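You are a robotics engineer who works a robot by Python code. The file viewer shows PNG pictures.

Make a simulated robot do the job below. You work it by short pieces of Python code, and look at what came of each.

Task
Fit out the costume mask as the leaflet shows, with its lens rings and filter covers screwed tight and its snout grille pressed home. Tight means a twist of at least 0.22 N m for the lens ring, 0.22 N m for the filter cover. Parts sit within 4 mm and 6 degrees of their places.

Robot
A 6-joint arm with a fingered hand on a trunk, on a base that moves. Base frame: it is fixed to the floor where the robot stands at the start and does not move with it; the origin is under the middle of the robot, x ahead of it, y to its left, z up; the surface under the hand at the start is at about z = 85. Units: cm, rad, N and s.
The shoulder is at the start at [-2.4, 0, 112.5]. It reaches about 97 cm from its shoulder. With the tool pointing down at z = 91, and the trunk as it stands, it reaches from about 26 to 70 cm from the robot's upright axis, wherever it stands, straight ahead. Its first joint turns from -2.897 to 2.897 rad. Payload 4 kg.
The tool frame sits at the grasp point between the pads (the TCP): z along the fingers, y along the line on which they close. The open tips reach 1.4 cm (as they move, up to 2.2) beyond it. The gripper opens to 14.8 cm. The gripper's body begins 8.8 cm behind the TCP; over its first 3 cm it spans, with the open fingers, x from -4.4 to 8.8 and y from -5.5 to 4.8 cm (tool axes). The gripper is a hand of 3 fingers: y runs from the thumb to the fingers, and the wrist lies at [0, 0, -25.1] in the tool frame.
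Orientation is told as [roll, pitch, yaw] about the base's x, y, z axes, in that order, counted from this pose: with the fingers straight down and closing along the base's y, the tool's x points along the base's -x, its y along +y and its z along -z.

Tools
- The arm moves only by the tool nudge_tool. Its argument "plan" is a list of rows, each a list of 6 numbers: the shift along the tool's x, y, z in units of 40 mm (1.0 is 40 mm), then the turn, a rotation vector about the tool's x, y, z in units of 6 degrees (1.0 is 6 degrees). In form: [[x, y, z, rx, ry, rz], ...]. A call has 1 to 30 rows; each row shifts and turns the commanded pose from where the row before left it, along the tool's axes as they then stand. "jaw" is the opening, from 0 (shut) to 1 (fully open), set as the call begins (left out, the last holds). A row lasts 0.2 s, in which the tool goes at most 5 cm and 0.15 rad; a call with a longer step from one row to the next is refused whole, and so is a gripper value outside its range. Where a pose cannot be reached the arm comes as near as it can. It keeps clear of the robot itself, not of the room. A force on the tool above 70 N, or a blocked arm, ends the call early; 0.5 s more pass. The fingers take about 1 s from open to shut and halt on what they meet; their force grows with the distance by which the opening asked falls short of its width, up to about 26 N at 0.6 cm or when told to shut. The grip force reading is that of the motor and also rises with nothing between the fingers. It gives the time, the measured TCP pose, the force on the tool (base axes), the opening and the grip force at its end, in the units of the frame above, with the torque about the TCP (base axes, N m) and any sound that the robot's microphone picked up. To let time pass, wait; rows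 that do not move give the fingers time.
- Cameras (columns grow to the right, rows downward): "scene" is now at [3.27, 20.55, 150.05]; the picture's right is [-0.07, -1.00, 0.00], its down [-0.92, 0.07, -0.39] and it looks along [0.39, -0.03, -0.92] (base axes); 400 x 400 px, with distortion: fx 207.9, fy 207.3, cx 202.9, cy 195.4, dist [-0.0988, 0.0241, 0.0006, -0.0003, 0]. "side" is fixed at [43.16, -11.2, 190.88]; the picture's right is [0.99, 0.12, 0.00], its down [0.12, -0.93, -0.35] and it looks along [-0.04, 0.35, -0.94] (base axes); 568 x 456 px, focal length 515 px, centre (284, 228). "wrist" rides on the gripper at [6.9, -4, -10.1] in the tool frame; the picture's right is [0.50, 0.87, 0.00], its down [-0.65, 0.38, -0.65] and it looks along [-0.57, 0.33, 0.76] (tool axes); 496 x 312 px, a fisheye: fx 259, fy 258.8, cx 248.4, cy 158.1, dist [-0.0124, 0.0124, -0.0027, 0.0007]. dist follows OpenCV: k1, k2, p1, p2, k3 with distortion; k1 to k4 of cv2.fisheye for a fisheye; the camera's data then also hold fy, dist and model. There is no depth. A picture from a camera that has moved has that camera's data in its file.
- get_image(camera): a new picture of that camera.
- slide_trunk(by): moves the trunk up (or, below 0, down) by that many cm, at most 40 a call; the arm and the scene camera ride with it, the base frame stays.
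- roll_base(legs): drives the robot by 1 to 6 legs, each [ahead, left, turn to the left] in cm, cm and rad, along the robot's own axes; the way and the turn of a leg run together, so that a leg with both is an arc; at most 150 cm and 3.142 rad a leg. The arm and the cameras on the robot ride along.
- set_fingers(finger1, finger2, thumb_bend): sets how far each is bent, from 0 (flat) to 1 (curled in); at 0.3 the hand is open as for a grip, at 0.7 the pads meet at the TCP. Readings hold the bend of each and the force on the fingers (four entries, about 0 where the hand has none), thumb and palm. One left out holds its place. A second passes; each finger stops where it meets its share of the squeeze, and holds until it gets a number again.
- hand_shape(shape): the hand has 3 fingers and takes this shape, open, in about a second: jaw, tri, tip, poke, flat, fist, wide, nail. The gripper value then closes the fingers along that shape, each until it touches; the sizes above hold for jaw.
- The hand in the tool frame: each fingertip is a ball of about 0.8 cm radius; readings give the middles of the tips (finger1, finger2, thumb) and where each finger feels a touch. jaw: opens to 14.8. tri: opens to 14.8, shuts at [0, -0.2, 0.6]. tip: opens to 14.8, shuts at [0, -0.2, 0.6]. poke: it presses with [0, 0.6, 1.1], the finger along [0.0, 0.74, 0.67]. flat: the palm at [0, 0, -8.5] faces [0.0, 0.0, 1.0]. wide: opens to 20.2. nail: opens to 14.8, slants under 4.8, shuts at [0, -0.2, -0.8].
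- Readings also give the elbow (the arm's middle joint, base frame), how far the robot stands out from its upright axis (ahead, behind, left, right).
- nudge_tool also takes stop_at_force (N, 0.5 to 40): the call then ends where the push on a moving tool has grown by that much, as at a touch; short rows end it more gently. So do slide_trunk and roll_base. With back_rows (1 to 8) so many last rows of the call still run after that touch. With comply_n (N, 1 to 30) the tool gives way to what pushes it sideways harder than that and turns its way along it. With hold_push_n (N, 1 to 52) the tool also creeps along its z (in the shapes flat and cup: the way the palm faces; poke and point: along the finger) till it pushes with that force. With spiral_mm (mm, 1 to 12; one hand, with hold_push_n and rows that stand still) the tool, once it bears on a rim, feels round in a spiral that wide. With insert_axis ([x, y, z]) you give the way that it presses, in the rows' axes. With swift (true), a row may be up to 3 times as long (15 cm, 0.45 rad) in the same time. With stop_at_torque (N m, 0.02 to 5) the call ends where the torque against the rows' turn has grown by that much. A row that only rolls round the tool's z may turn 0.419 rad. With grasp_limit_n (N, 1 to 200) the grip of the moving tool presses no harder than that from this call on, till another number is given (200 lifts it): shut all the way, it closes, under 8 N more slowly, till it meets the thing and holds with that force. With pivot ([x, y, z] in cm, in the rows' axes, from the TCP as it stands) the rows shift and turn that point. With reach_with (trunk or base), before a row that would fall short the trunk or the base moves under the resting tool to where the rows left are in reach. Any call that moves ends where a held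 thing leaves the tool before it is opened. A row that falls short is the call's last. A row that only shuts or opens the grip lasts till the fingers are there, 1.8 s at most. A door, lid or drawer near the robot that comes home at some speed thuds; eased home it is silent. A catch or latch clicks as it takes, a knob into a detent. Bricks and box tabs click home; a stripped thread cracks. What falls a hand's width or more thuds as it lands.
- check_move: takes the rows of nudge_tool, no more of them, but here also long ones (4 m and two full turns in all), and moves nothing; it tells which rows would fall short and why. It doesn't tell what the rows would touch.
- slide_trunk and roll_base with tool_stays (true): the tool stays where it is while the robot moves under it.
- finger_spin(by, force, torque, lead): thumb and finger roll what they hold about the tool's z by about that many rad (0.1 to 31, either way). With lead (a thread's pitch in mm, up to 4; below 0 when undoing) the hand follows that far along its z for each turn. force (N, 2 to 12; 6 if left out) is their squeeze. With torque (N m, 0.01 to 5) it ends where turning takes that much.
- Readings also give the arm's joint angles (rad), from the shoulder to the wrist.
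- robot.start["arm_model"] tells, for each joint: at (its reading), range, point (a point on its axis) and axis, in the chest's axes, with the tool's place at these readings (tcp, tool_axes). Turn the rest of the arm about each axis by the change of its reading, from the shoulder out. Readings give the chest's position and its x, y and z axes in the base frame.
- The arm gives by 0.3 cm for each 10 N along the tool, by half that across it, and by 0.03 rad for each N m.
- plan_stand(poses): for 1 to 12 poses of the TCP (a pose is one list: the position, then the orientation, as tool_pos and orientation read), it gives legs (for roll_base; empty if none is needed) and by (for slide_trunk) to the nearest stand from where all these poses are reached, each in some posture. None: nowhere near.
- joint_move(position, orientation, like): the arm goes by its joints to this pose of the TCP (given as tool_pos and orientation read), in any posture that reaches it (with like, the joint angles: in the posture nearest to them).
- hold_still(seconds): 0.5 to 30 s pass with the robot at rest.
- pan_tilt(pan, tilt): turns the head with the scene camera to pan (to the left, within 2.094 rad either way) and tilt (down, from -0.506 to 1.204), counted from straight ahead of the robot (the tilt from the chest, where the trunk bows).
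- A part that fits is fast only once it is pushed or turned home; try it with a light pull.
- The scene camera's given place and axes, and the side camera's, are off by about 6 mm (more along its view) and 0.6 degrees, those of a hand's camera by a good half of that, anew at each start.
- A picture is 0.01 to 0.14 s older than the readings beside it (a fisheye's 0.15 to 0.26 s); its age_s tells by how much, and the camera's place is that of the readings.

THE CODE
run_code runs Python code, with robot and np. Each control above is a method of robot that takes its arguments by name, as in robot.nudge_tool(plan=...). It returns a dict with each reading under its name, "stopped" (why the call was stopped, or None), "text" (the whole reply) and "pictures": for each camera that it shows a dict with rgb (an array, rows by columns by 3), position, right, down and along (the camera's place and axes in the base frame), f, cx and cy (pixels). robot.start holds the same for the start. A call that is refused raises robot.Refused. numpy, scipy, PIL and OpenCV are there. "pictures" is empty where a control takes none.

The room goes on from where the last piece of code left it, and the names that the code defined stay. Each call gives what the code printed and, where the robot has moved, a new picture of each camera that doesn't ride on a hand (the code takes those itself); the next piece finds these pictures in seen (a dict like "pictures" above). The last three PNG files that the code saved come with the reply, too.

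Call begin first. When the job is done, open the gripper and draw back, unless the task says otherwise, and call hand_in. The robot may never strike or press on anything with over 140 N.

Request:
begin()

```text
The code runs in /workdir/runs/start0.
time_s: 0.0
tool_pos: [33.1, 28.43, 117.07]
orientation: [0.0, 0.0, 0.002]
force: [-0.4, 0.8, -0.3]
moment: [0.03, 0.03, -0.02]
width: 14.78
grip_force: 0.1
shape: jaw
bend: [0.3, 0.3, 0.3]
finger forces: [0.0, 0.1, 0.0, 0.0, 0.0, 0.1]
fingertips: [[7.11, 4.12, 0.6], [-7.15, 4.05, 0.53], [0.01, -8.17, 0.62]]
joint angles: [-0.735, 0.103, 0.0, 1.656, -0.093, 1.283, -0.813]
elbow: [8.13, 5.36, 148.4]
trunk travel left (down, up): [-27.5, 4.2]
robot x, y, heading: [-0.1, -0.01, 0.003]
stands out: [41.4, 27.8, 33.9, 26.0]
chest position: [-5.47, 0.03, 112.87]
chest axes: [[0.9912, 0.0, -0.1322], [0.0, 1.0, 0.0], [0.1322, 0.0, 0.9912]]
head pan, tilt: [-0.073, 1.169]
at 0 s; pictures: scene, side
```

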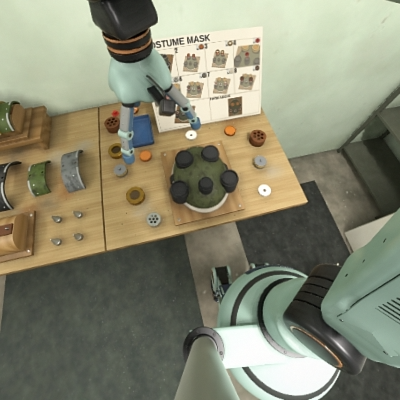

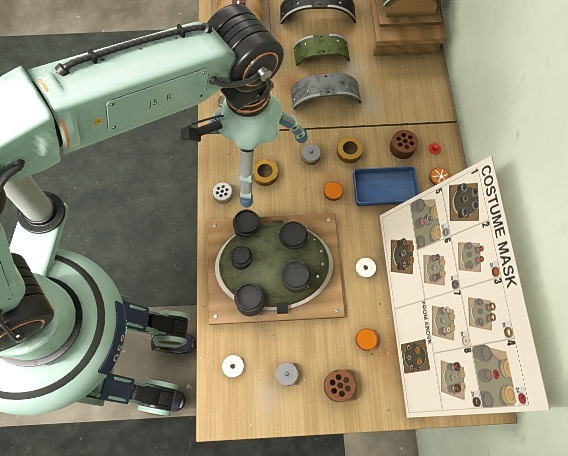

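```python
from PIL import Image
import cv2, json
def save(p,name,scale=2,crop=None):
    im=Image.fromarray(p['rgb'] if isinstance(p,dict) else p)
    if crop: im=im.crop(crop)
    im=im.resize((int(im.width*scale),int(im.height*scale)),Image.LANCZOS)
    im.save(name)
print(robot.start.keys())
print(robot.start['arm_model'])
r=robot.get_image(camera='wrist')
print(r['text'])
print({k:v for k,v in r['pictures']['wrist'].items() if k!='rgb'})
save(r['pictures']['wrist'],'w.png',2.5)
save(robot.start['pictures']['side'],'s.png',4,(360,140,568,430))
save(robot.start['pictures']['scene'],'c.png',5,(90,10,310,250))
for c in ['side','scene']: print({k:v for k,v in robot.start['pictures'][c].items() if k!='rgb'})
```

```text
dict_keys(['stopped', 'text', 'time_s', 'tool_pos', 'orientation', 'force', 'moment', 'width', 'grip_force', 'shape', 'bend', 'finger forces', 'fingertips', 'joint angles', 'elbow', 'trunk travel left (down, up)', 'robot x, y, heading', 'stands out', 'chest position', 'chest axes', 'head pan, tilt', 'pictures', 'arm_model'])
{'at': [-0.73513, 0.10315, 0.0, 1.65719, -0.09303, 1.28352, -0.81367], 'range': [[-2.86234, 2.86234], [-1.46608, 2.05949], [0.0, 0.0], [0.03491, 2.56563], [-2.86234, 2.86234], [-2.00713, 2.00713], [-3.00197, 3.00197]], 'point': [[3.0, 0.0, -16.75], [3.0, 0.0, 0.0], [3.86, 0.78, 11.17], [8.66, 5.12, 36.85], [17.25, 12.88, 38.5], [34.37, 28.36, 34.08], [35.3, 28.36, 27.14]], 'axis': [[0.0, 0.0, -1.0], [-0.6706, 0.7418, 0.0], [0.0, 0.0, 0.0], [-0.6706, 0.7418, 0.0], [0.7285, 0.6586, -0.1883], [-0.6807, 0.7269, -0.0912], [0.1328, 0.0, -0.9911]], 'slides': [False, False, False, False, False, False, False], 'tcp': [37.7, 28.36, 9.23], 'tool_axes': [[-0.9911, 0.0001, -0.1328], [0.0001, 1.0, 0.0], [0.1328, 0.0, -0.9911]]}
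taken
{'position': array([ 26.31,  24.33, 127.12]), 'right': array([-0.5016,  0.8651, -0.0015]), 'down': array([0.6524, 0.3794, 0.656 ]), 'along': array([ 0.5681,  0.328 , -0.7547]), 'f': 259.0, 'cx': 248.4, 'cy': 158.1, 'fy': 258.8, 'dist': array([-0.0124,  0.0124, -0.0027,  0.0007]), 'model': 'fisheye', 'age_s': 0.193}
{'position': array([ 43.16, -11.2 , 190.88]), 'right': array([0.9922, 0.1247, 0.    ]), 'down': array([ 0.1168, -0.929 , -0.3511]), 'along': array([-0.0438,  0.3484, -0.9363]), 'f': 514.7, 'cx': 284.0, 'cy': 228.0, 'age_s': 0.081}
{'position': array([  3.27,  20.55, 150.05]), 'right': array([-0.074 , -0.9973,  0.    ]), 'down': array([-0.9178,  0.0681, -0.3912]), 'along': array([ 0.3901, -0.0289, -0.9203]), 'f': 207.9, 'cx': 202.9, 'cy': 195.4, 'fy': 207.3, 'dist': array([-0.0988,  0.0241,  0.0006, -0.0003,  0.    ]), 'model': 'radial', 'age_s': 0.08}
at 0 s; pictures: w.png, s.png, c.png
```

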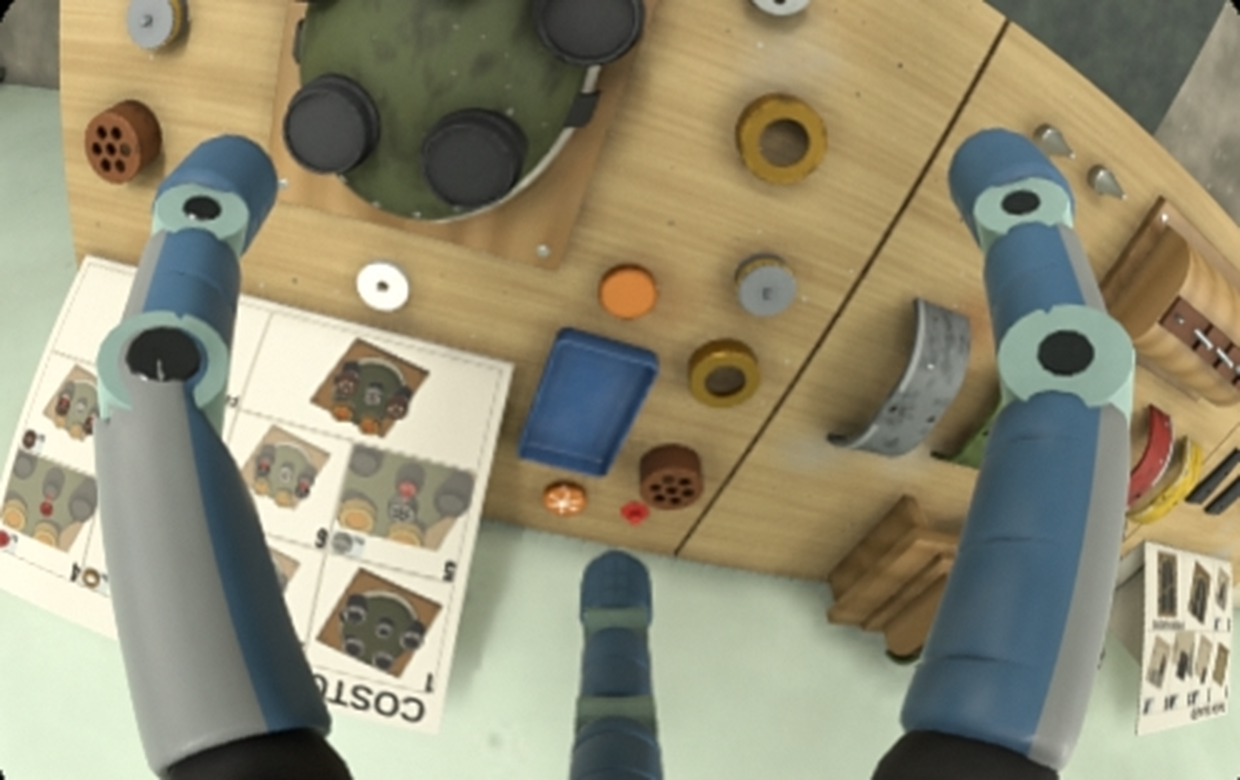

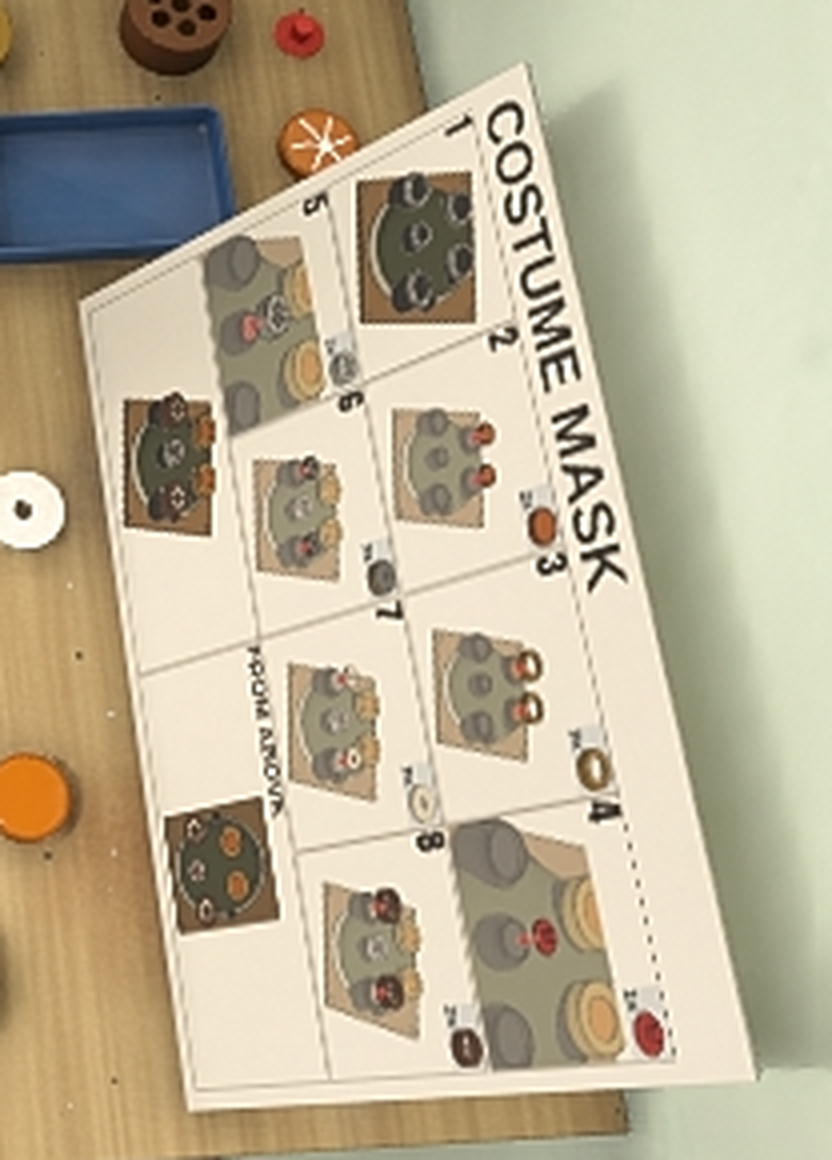

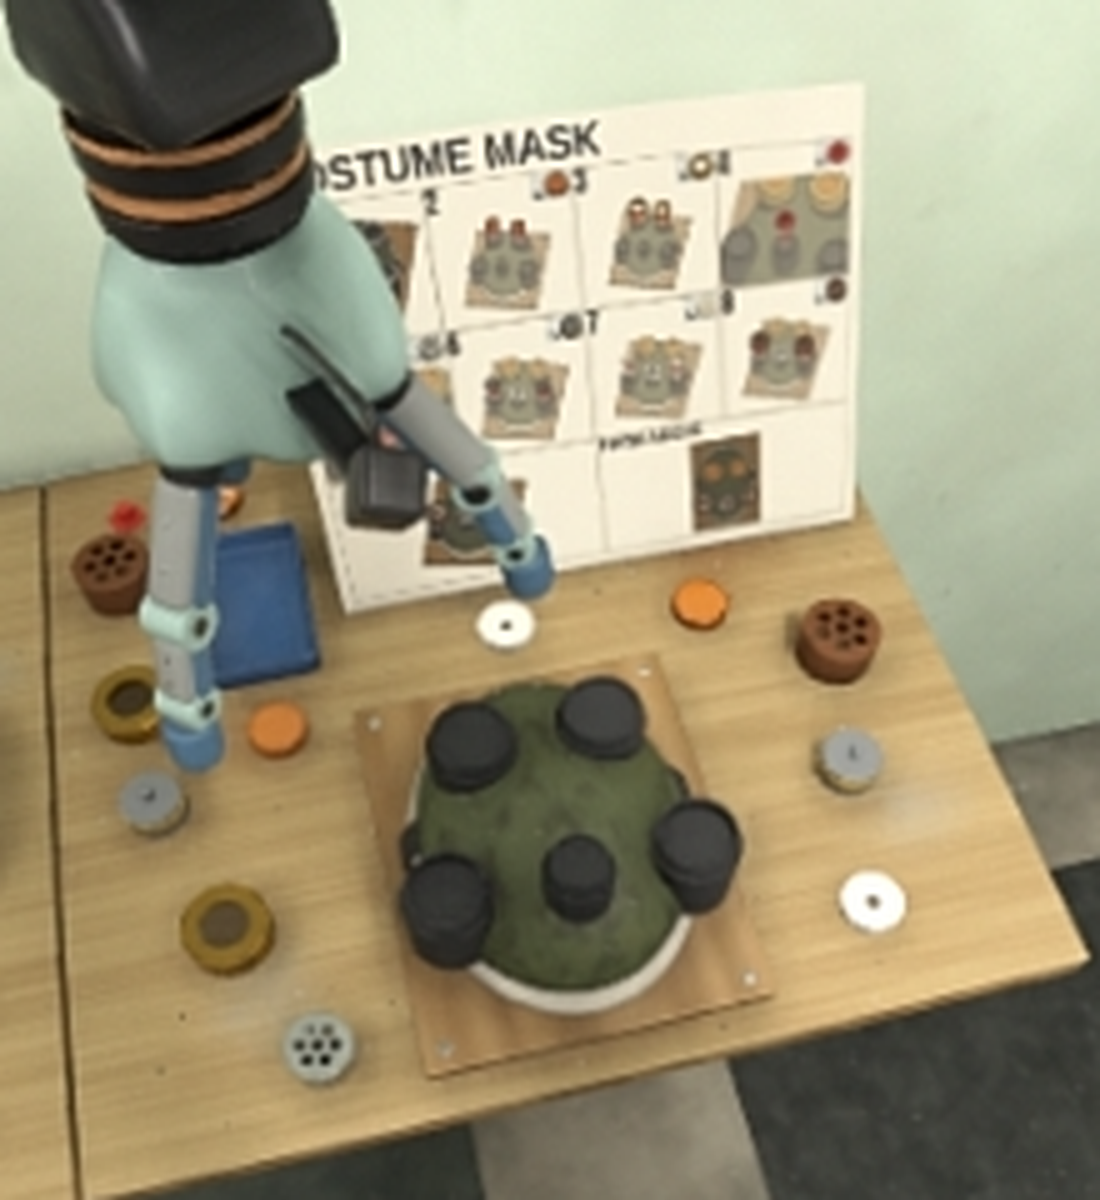

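```python
from scipy.spatial.transform import Rotation as Rot
np.set_printoptions(precision=2,suppress=True,linewidth=150)
R0=np.diag([-1.,1,-1])
def o2R(o): return Rot.from_euler('xyz',o).as_matrix()@R0
def R2o(R): return Rot.from_matrix(R@R0).as_euler('xyz')
def ray(p,u,v):
    K=np.array([[p['f'],0,p['cx']],[0,p.get('fy',p['f']),p['cy']],[0,0,1.]])
    pt=np.array([[[u,v]]],float)
    if p.get('model')=='fisheye': x,y=cv2.fisheye.undistortPoints(pt,K,np.array(p['dist'],float))[0,0]
    elif 'dist' in p: x,y=cv2.undistortPoints(pt,K,np.array(p['dist'],float))[0,0]
    else: x,y=(u-p['cx'])/p['f'],(v-p['cy'])/p['f']
    d=np.array(p['along'])+x*np.array(p['right'])+y*np.array(p['down'])
    return d/np.linalg.norm(d)
def onz(p,u,v,z):
    d=ray(p,u,v); o=np.array(p['position']); return o+d*(z-o[2])/d[2]
def proj(p,X):
    X=np.atleast_2d(np.array(X,float))-np.array(p['position'])
    Y=np.stack([X@np.array(p['right']),X@np.array(p['down']),X@np.array(p['along'])],1)
    K=np.array([[p['f'],0,p['cx']],[0,p.get('fy',p['f']),p['cy']],[0,0,1.]])
    if p.get('model')=='fisheye':
        r=np.hypot(Y[:,0],Y[:,1]); th=np.arctan2(r,Y[:,2]); k=p['dist']
        td=th*(1+k[0]*th**2+k[1]*th**4+k[2]*th**6+k[3]*th**8)
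        s=td/np.maximum(r,1e-9)
        return np.stack([K[0,0]*Y[:,0]*s+K[0,2],K[1,1]*Y[:,1]*s+K[1,2]],1)
    return cv2.projectPoints(Y,np.zeros(3),np.zeros(3),K,np.array(p.get('dist',np.zeros(5)),float))[0][:,0]
def tri(obs):
    A=np.zeros((3,3));b=np.zeros(3)
    for p,u,v in obs:
        d=ray(p,u,v);M=np.eye(3)-np.outer(d,d);A+=M;b+=M@np.array(p['position'])
    X=np.linalg.solve(A,b)
    return X,[np.round(proj(p,X)[0]-[u,v],1) for p,u,v in obs]
S=robot.start['pictures']['side'];C=robot.start['pictures']['scene']
def c5(u,v): return (C,90+u/5-.4,10+v/5-.4)
for n,s,c in [('eyeL',(293,234),(470,742)),('eyeR',(296,275),(600,714)),('snout',(240,256),(578,868)),('filL',(246,221),(446,898)),('filR',(248,298),(698,838)),
 ('lens1',(333,190),(277,728)),('lens2',(367,339),(699,602)),('ring1',(265,171),(227,922)),('ring2',(349,148),(130,700)),('grille',(222,190),(318,1045)),('cart1',(311,152),(151,798)),('cart2',(287,374),(850,756)),('pad1',(366,267),(505,624)),('pad2',(233,366),(872,901)),('cov1',(403,141),(110,565)),('cov2',(340,384),(842,627)),('valve',(435,148),(127,516))]:
    print(n,*tri([(S,*s),c5(*c)]))
for uv in [(380,215),(491,156),(549,410),(408,417)]: print(onz(S,*uv,85))
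print(tri([(S,408,417),c5(855,518)]),tri([(S,549,410),c5(863,83)]),tri([(S,380,215),c5(348,612)]))
```

```text
eyeL [40.59 23.94 93.74] [array([ 0.1, -0.2]), array([0.1, 0.1])]
eyeR [42.15 15.51 93.75] [array([-0.1,  0.1]), array([-0.1, -0. ])]
snout [30.8  17.82 94.33] [array([-0., -0.]), array([-0., -0.])]
filL [30.54 26.05 92.03] [array([-0.2,  0.4]), array([-0.3, -0.1])]
filR [33.38 10.1  92.35] [array([-0.3,  0.3]), array([-0.2, -0.1])]
lens1 [48.06 38.47 85.95] [array([ 0.4, -0.9]), array([0.6, 0.2])]
lens2 [57.78  6.16 85.78] [array([-0.3,  0.5]), array([-0.3, -0.1])]
ring1 [32.35 41.08 86.4 ] [array([ 0.4, -1.1]), array([0.7, 0.3])]
ring2 [50.69 49.15 87.07] [array([ 0.5, -1.8]), array([1.1, 0.4])]
grille [23.41 35.   86.27] [array([ 0. , -0.1]), array([0., 0.])]
cart1 [42.15 46.91 87.  ] [array([ 0.4, -1.2]), array([0.8, 0.3])]
cart2 [42.52 -2.76 86.37] [array([-0.8,  0.9]), array([-0.6, -0.3])]
pad1 [56.62 21.36 85.73] [array([ 0.1, -0.1]), array([0.1, 0. ])]
pad2 [31.57 -2.52 85.06] [array([-1.2,  1.1]), array([-0.8, -0.5])]
cov1 [62.55 51.45 88.79] [array([ 0.4, -1.7]), array([1. , 0.4])]
cov2 [52.76 -3.57 88.3 ] [array([-1.1,  1.4]), array([-0.8, -0.4])]
valve [70.46 52.07 86.14] [array([ 0.4, -1.5]), array([0.8, 0.3])]
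[58.95 33.91 85.  ]
[83.61 51.87 85.  ]
[93.92 -2.8  85.  ]
[66.83 -7.49 85.  ]
(array([66.44, -7.9 , 85.54]), [array([-1.5,  2. ]), array([-1. , -0.5])]) (array([ 80.79,  -5.22, 112.02]), [array([-1.1,  1.8]), array([-0.8, -0.5])]) (array([58.85, 33.61, 85.74]), [array([ 0. , -0.1]), array([0., 0.])])
at 0 s; pictures: none, as the robot has not moved
```

```python
last={'r':robot.start}
def upd(r):
    last['r']=r; return r
def pose():
    r=last['r']; return np.array(r['tool_pos'],float),o2R(r['orientation'])
def brief(r,extra=()):
    print('t',r['time_s'],'pos',r['tool_pos'],'ori',r['orientation'],'F',r['force'],'M',r['moment'],'w',r['width'],'gf',r['grip_force'],'stop',r['stopped'],*[(k,r.get(k)) for k in extra])
    for k in r:
        if k not in robot.start and k not in ('pictures',): print('   ',k,':',r[k])
def rows_to(p0,R0_,p1,R1,step=3.5,astep=0.12,nmin=1):
    p1=np.array(p1,float)
    rv=Rot.from_matrix(R0_.T@R1).as_rotvec()
    n=max(nmin,int(np.ceil(np.linalg.norm(p1-p0)/step)),int(np.ceil(np.linalg.norm(rv)/astep)))
    rows=[];R=R0_.copy();dR=Rot.from_rotvec(rv/n).as_matrix()
    for i in range(n):
        rows.append([*(R.T@(p1-p0)/n/4),*(rv/n/np.radians(6))]); R=R@dR
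    return [[float(x) for x in r] for r in rows]
def goto(p=None,R=None,step=3.5,astep=0.12,quiet=False,**kw):
    p0,Rc=pose()
    if p is None: p=p0
    if R is None: R=Rc
    rows=rows_to(p0,Rc,p,R,step,astep)
    while rows:
        r=upd(robot.nudge_tool(plan=rows[:30],**kw)); rows=rows[30:]
        if r['stopped']: break
    if not quiet or r['stopped']: brief(r)
    return r
def chk(p,R):
    p0,Rc=pose(); return robot.check_move(plan=rows_to(p0,Rc,p,R,8,0.3))['text']
def Rdown(yaw): return o2R([0,0,yaw])
def wrist(name=None,scale=2.5):
    p=robot.get_image(camera='wrist')['pictures']['wrist']
    if name: save(p,name,scale)
    return p
CAMP=np.array([6.9,-4,-10.1])
p0,Rc=pose(); w=r['pictures']['wrist']
CAMR=Rc.T@np.stack([w['right'],w['down'],w['along']],1)
print(CAMR, Rc.T@(w['position']-p0))
def campose(pos,along,right):
    a=np.array(along,float);a/=np.linalg.norm(a); rr=np.array(right,float); rr-=a*(a@rr); rr/=np.linalg.norm(rr)
    Rc=np.stack([rr,np.cross(a,rr),a],1); R=Rc@CAMR.T
    U,_,V=np.linalg.svd(R);R=U@V
    return np.array(pos)-R@CAMP,R
LB=np.array([58.85,33.6,85.5]);LX=np.array([7.6,-41.5,0]);LX/=np.linalg.norm(LX);LU=np.array([14.3,2.7,26.5]);LU/=np.linalg.norm(LU);LN=np.cross(LX,LU);print(LN)
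tgt=LB+LX*11+LU*18
al=-LN+np.array([0,0,-0.3]); al/=np.linalg.norm(al)
p,R=campose(tgt-al*24,al,-LX);print(p,R2o(R));print(chk(p,R))
```

```text
[[ 0.5  -0.65 -0.57]
 [ 0.87  0.38  0.33]
 [ 0.   -0.66  0.75]] [  6.8   -4.09 -10.05]
[-0.86 -0.16  0.48]
[ 60.76  22.85 108.24] [ 0.07 -0.11 -0.35]
every row is in reach
fingertips at the last pose, as now bent (base frame): [[55.6, 29.0, 107.2], [68.9, 24.2, 108.7], [58.2, 15.0, 107.2]]
at 0 s; pictures: scene, side
```

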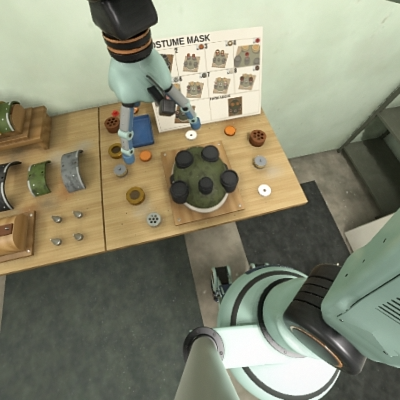

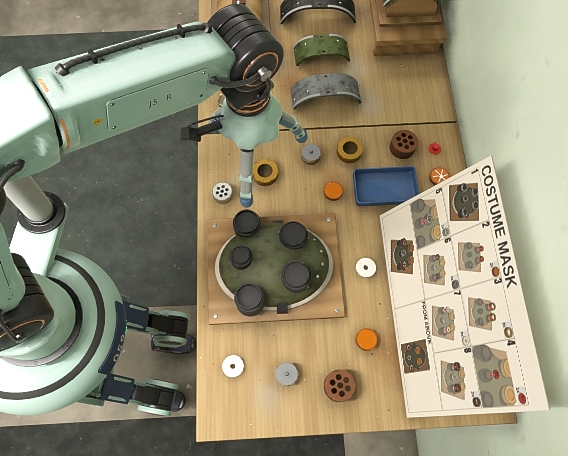

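```python
CAMP=np.array([6.8,-4.09,-10.05])
al=-LN+np.array([0,0,-0.1]); al/=np.linalg.norm(al)
tgt=LB+LX*11+LU*19
p,R=campose(tgt-al*23,al,-LX);t=robot.check_move(plan=rows_to(*pose(),p,R,8,.3))['text'];print(t)
for f in [[7.1,4.1,.6],[-7.1,4.1,.6],[0,-8.2,.6]]: print((p+R@f-LB)@LN)
goto(p,R)
L1=wrist(); save(L1['rgb'][::-1,::-1],'w.png',3)
```

```text
every row is in reach
fingertips at the last pose, as now bent (base frame): [[56.2, 29.2, 105.7], [69.1, 24.3, 109.0], [58.7, 15.2, 105.7]]
12.752388210381941
3.9309997887319947
12.736331387871964
t 2.3 pos [61.16, 22.96, 107.74] ori [0.137, -0.23, -0.361] F [-0.1, -0.1, -0.8] M [-0.01, 0.01, 0.01] w 14.78 gf 0.1 stop None
    joints allow a turn about the tool's z of : [3.665, -2.094]
at 2 s; pictures: scene, side, w.png
```

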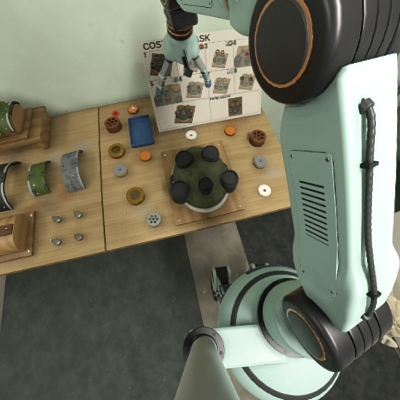

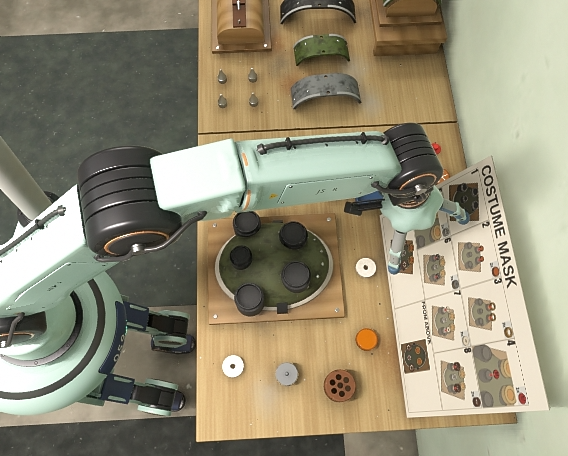

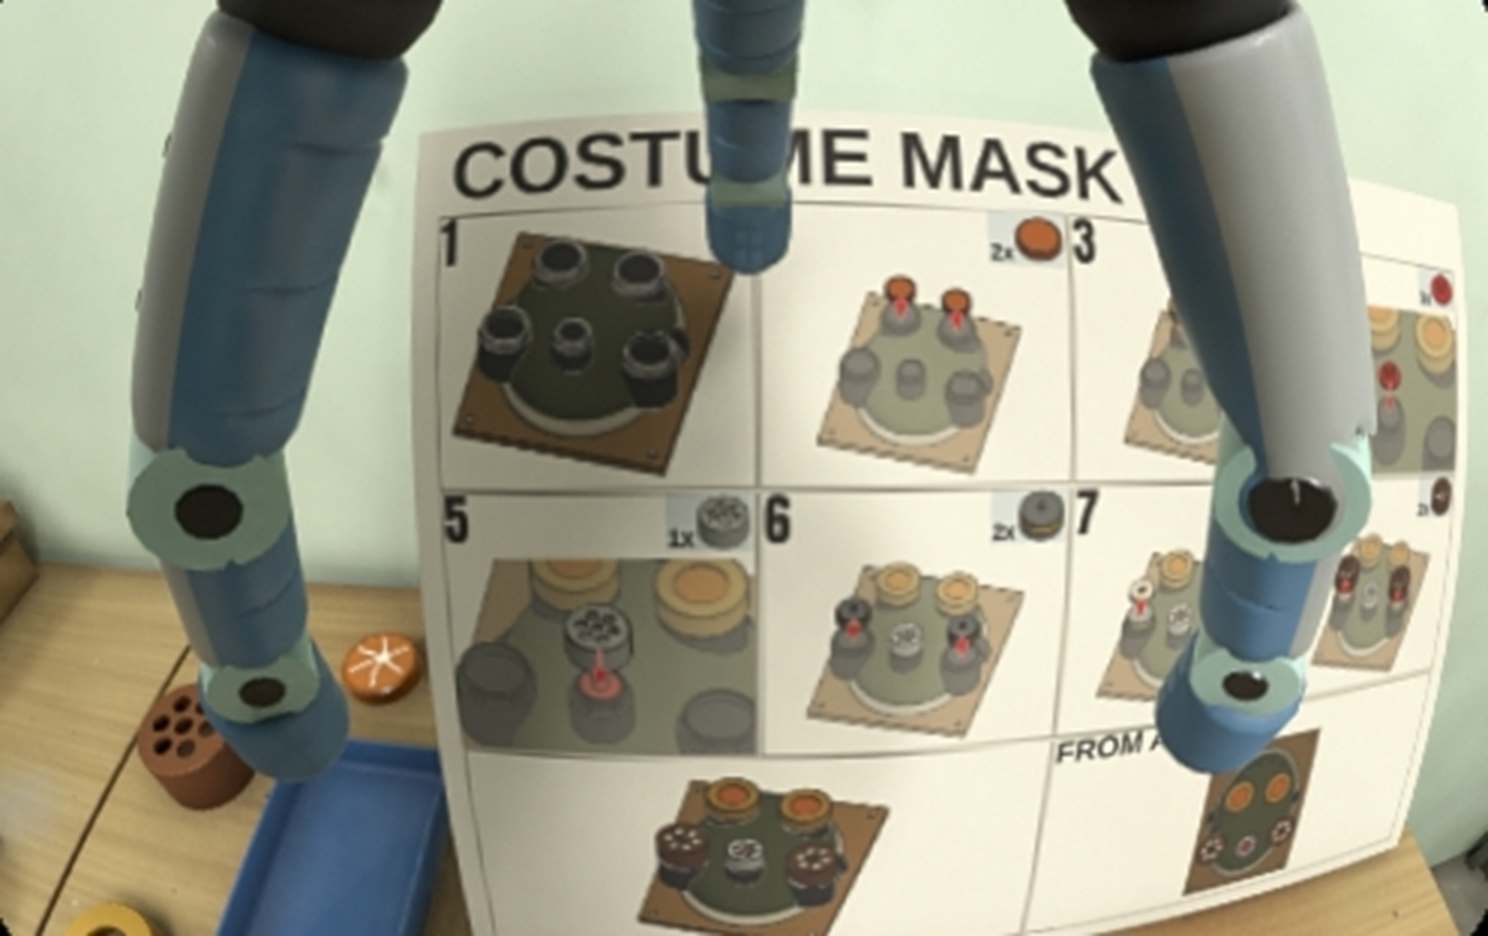

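```python
p0,Rc=pose()
goto(p0+LX*20,Rc)
L2=wrist(); save(L2['rgb'][::-1,::-1],'w.png',3)
goto(p0+LX*20-LU*8,Rc)
L3=wrist(); save(L3['rgb'][::-1,::-1],'w2.png',3)
```

```text
t 4.0 pos [65.18, 3.3, 107.29] ori [0.14, -0.232, -0.36] F [-0.1, -0.3, -0.5] M [-0.01, -0.01, -0.03] w 14.78 gf 0.1 stop None
    joints allow a turn about the tool's z of : [4.189, -1.745]
t 5.1 pos [60.38, 2.36, 100.84] ori [0.138, -0.234, -0.362] F [0.2, -0.4, -0.3] M [0.01, -0.03, -0.04] w 14.78 gf 0.1 stop None
    joints allow a turn about the tool's z of : [4.189, -1.745]
at 5 s; pictures: scene, side, w.png, w2.png
```

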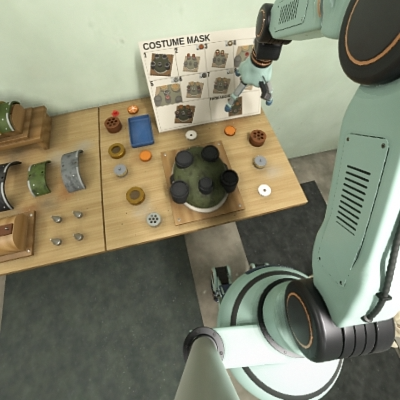

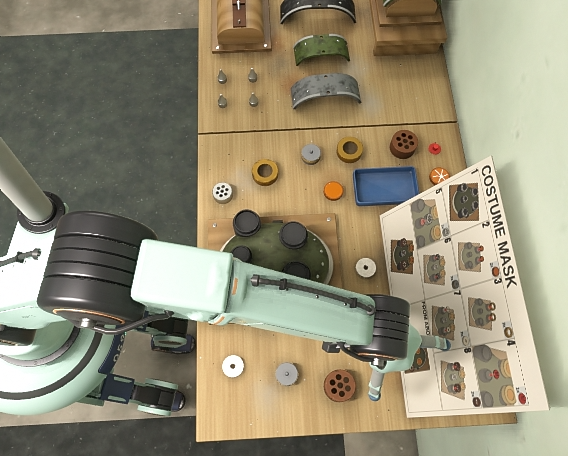

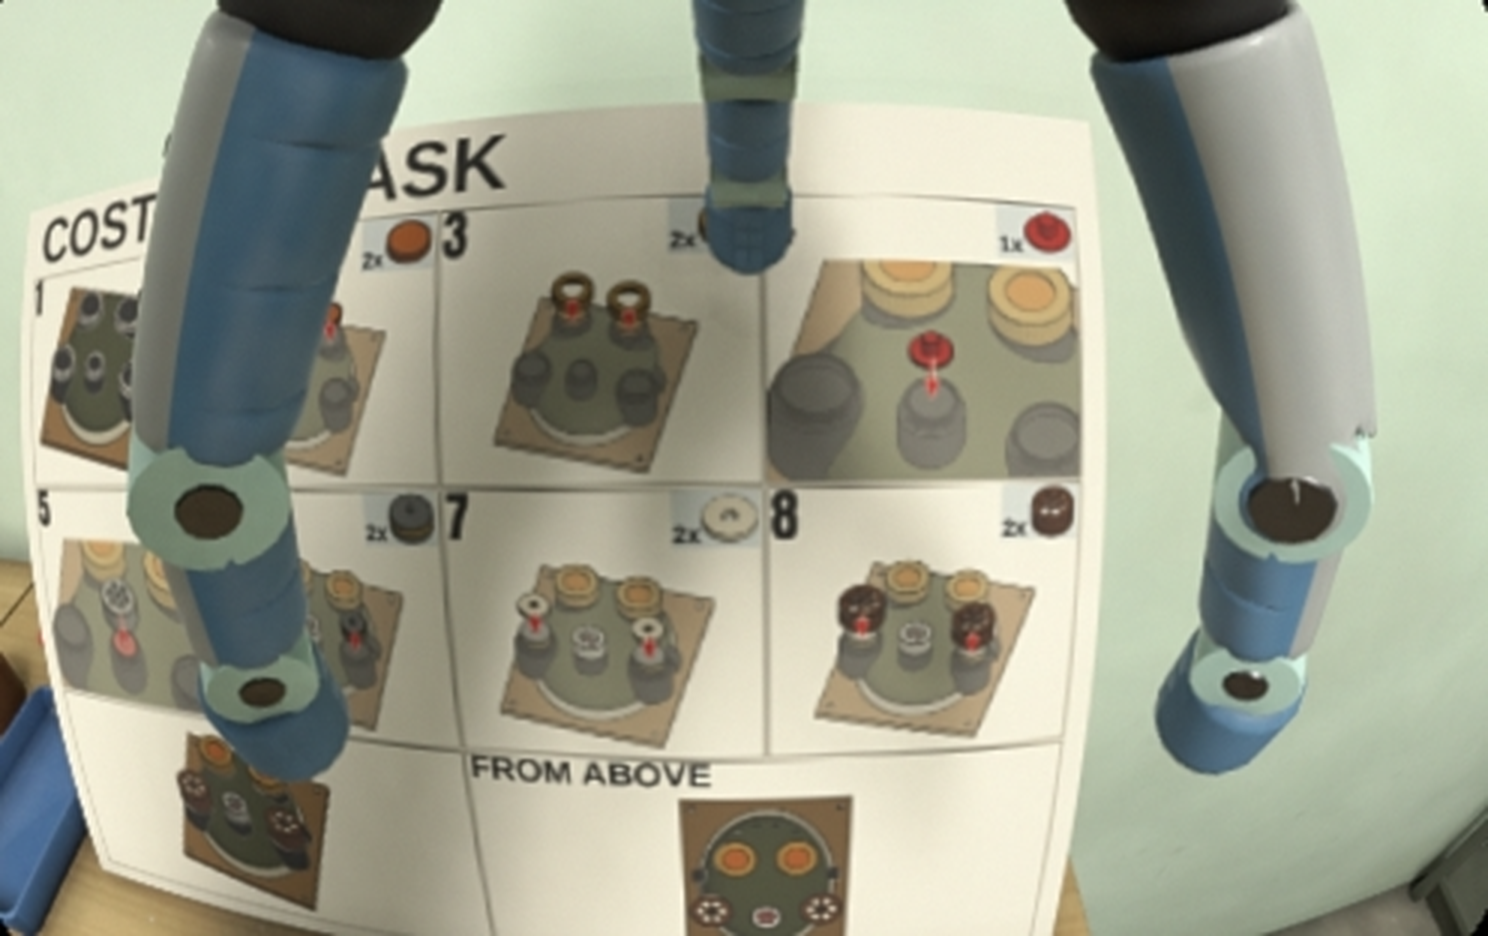

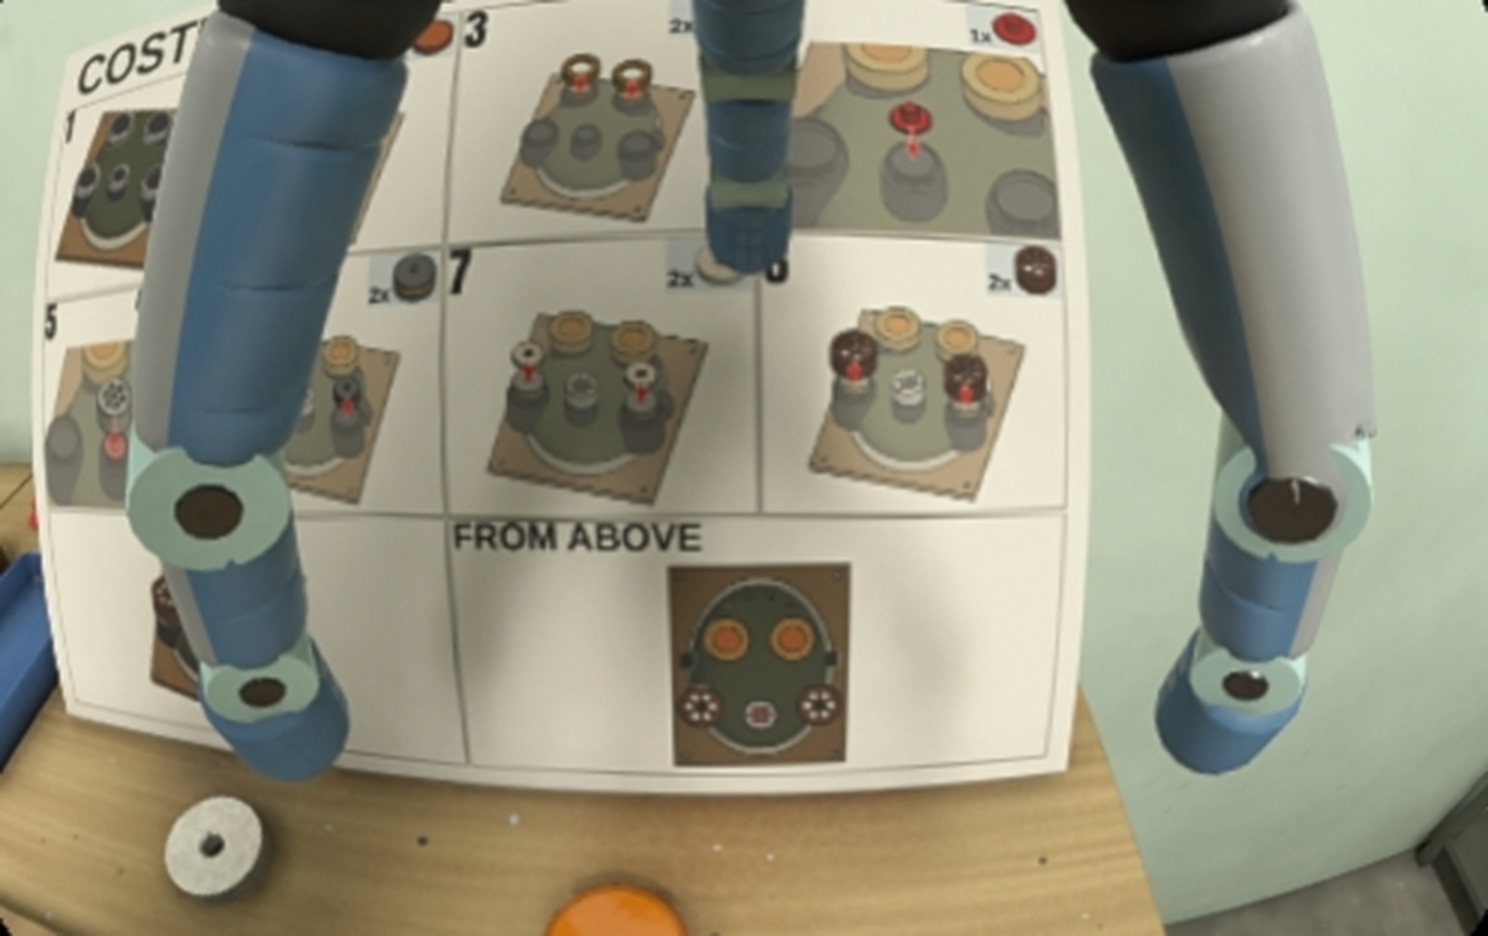

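```python
views=[]
def snap(tag,name=None,scale=2.5):
    p=wrist(name,scale); P,R=pose(); p['tp']=P;p['tR']=R;p['tag']=tag; views.append(p); return p
p0,Rc=pose()
goto(p0+LN*6+[0,0,3],Rc,quiet=True)
goto([40,18,104],Rdown(0.0))
snap('m0','w0.png')
for i,y in enumerate([1.3,-1.5]):
    print(chk([36,18,104],Rdown(y)))
    goto([36,18,104],Rdown(y))
    snap('m%d'%(i+1),'w%d.png'%(i+1))
```

```text
t 7.9 pos [40.03, 18.22, 104.02] ori [-0.008, 0.0, -0.002] F [-0.3, -0.1, -0.6] M [-0.04, 0.01, -0.01] w 14.78 gf 0.0 stop None
    joints allow a turn about the tool's z of : [4.014, -1.92]
every row is in reach
fingertips at the last pose, as now bent (base frame): [[30.2, 11.9, 103.4], [34.0, 25.6, 103.5], [43.9, 15.5, 103.4]]
t 10.5 pos [36.03, 17.65, 104.06] ori [0.008, -0.002, 1.303] F [0.0, 0.6, 0.6] M [0.04, -0.02, 0.04] w 14.78 gf 0.1 stop None
    joints allow a turn about the tool's z of : [5.411, -0.524]
every row is in reach
fingertips at the last pose, as now bent (base frame): [[39.6, 25.4, 103.3], [40.6, 11.2, 103.3], [27.8, 17.4, 103.3]]
t 15.7 pos [35.95, 17.82, 103.97] ori [0.006, 0.004, -1.497] F [0.2, -0.1, 0.2] M [-0.01, -0.01, 0.03] w 14.78 gf 0.0 stop None
    joints allow a turn about the tool's z of : [2.443, -3.316]
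at 16 s; pictures: scene, side, w0.png, w1.png, w2.png
```

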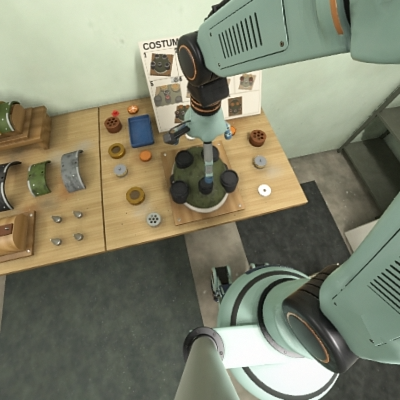

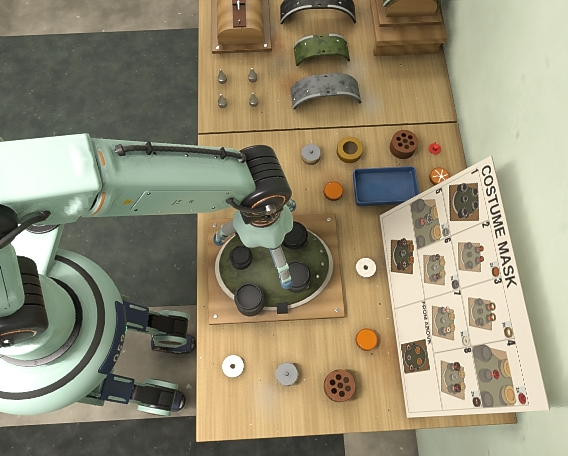

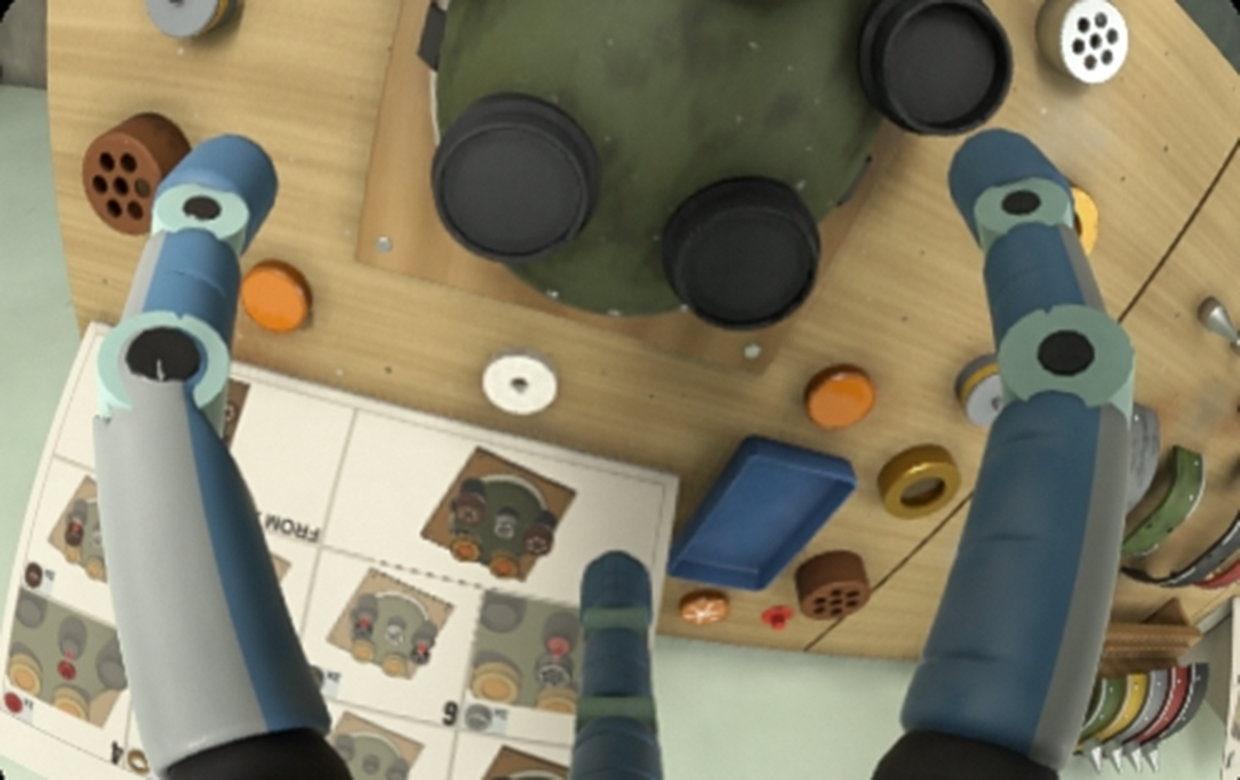

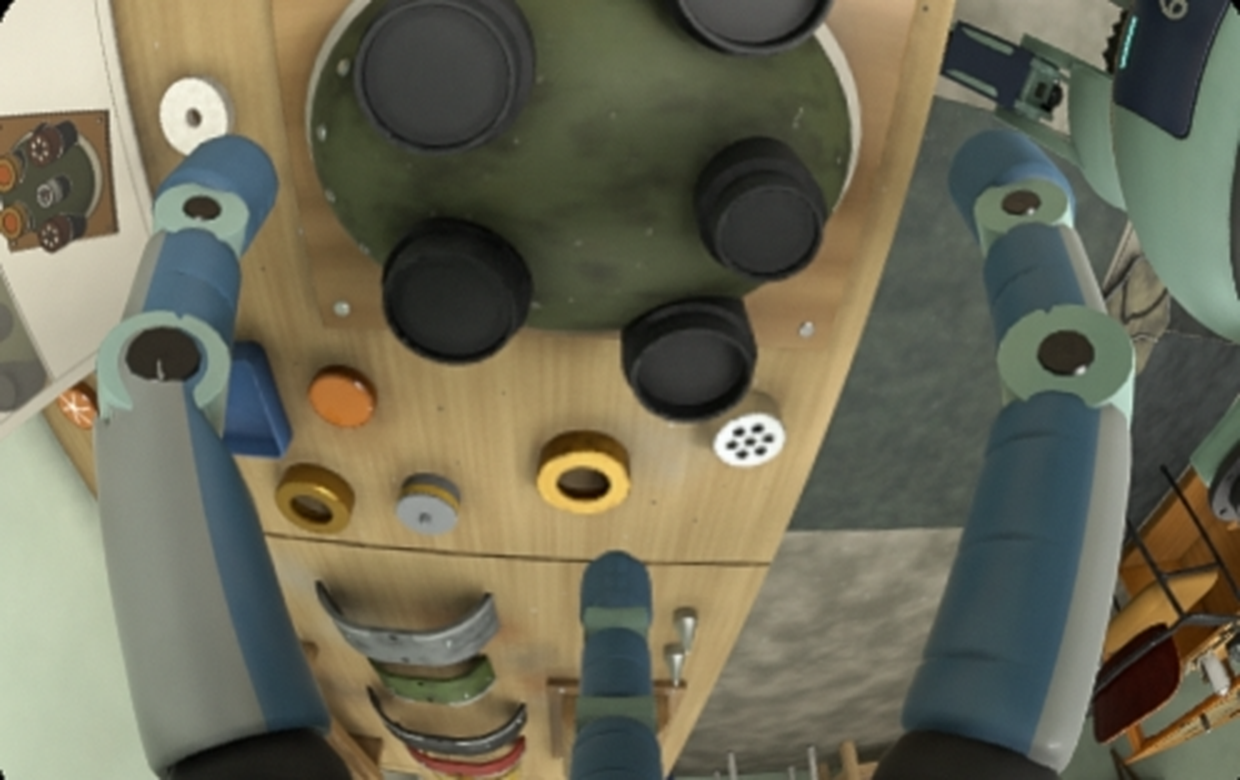

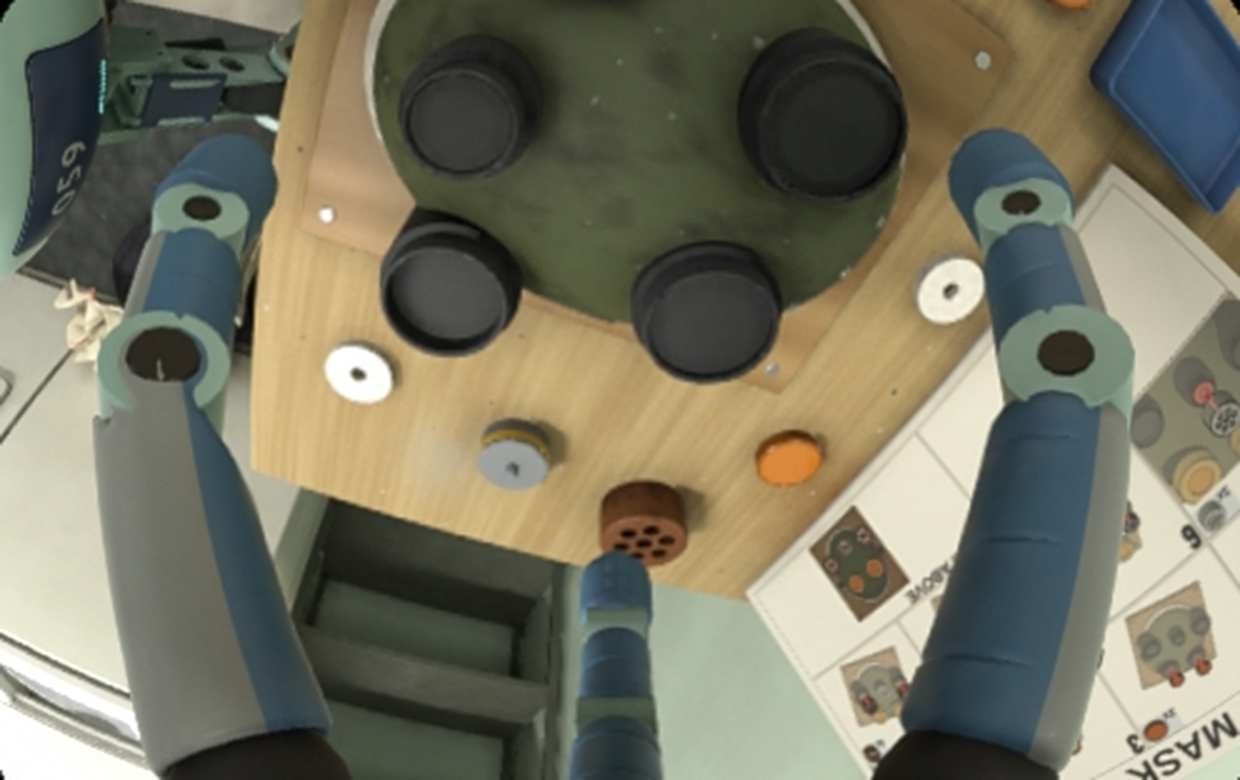

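```python
def still(s=0.5,quiet=True):
    r=upd(robot.hold_still(seconds=s))
    if not quiet: brief(r)
    return r
still(0.5,False); still(0.5,False)
snap('m2b')
def look(p,yaw,tag,name=None,R=None):
    goto(p,Rdown(yaw) if R is None else R,quiet=True); r=still(0.5); print(tag,r['tool_pos'],r['orientation'],r['robot x, y, heading'],r['chest position'])
    return snap(tag,name)
look([36,24,106],-1.5,'m3')
look([38,20,106],-2.4,'m4')
print(chk([38,18,106],Rdown(-3.2)))
look([38,18,106],-3.2,'m5','w0.png')
look([36,18,106],-4.0,'m6','w1.png')
```

```text
t 16.2 pos [35.95, 17.83, 103.98] ori [0.004, 0.002, -1.499] F [-0.1, -0.7, -0.6] M [0.0, -0.01, 0.01] w 14.78 gf 0.0 stop None
    mean force : [-0.3, 0.18, -0.15]
t 16.7 pos [35.95, 17.83, 103.98] ori [0.004, 0.002, -1.499] F [1.0, -0.2, -0.4] M [0.0, 0.01, 0.02] w 14.78 gf 0.0 stop None
    mean force : [0.07, 0.08, 0.3]
m3 [36.28, 23.87, 105.94] [0.004, 0.004, -1.499] [-0.1, -0.01, 0.003] [-5.47, 0.03, 112.87]
m4 [37.59, 20.07, 106.31] [0.001, -0.006, -2.404] [-0.1, -0.01, 0.003] [-5.47, 0.03, 112.87]
every row is in reach
fingertips at the last pose, as now bent (base frame): [[45.0, 13.7, 105.2], [30.8, 14.5, 105.2], [38.6, 26.4, 105.2]]
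m5 [38.02, 18.14, 105.78] [0.0, -0.003, 3.08] [-0.1, -0.01, 0.003] [-5.47, 0.03, 112.87]
m6 [36.24, 17.95, 106.0] [-0.006, -0.001, 2.285] [-0.1, -0.01, 0.003] [-5.46, 0.03, 112.87]
at 25 s; pictures: scene, side, w0.png, w1.png
```

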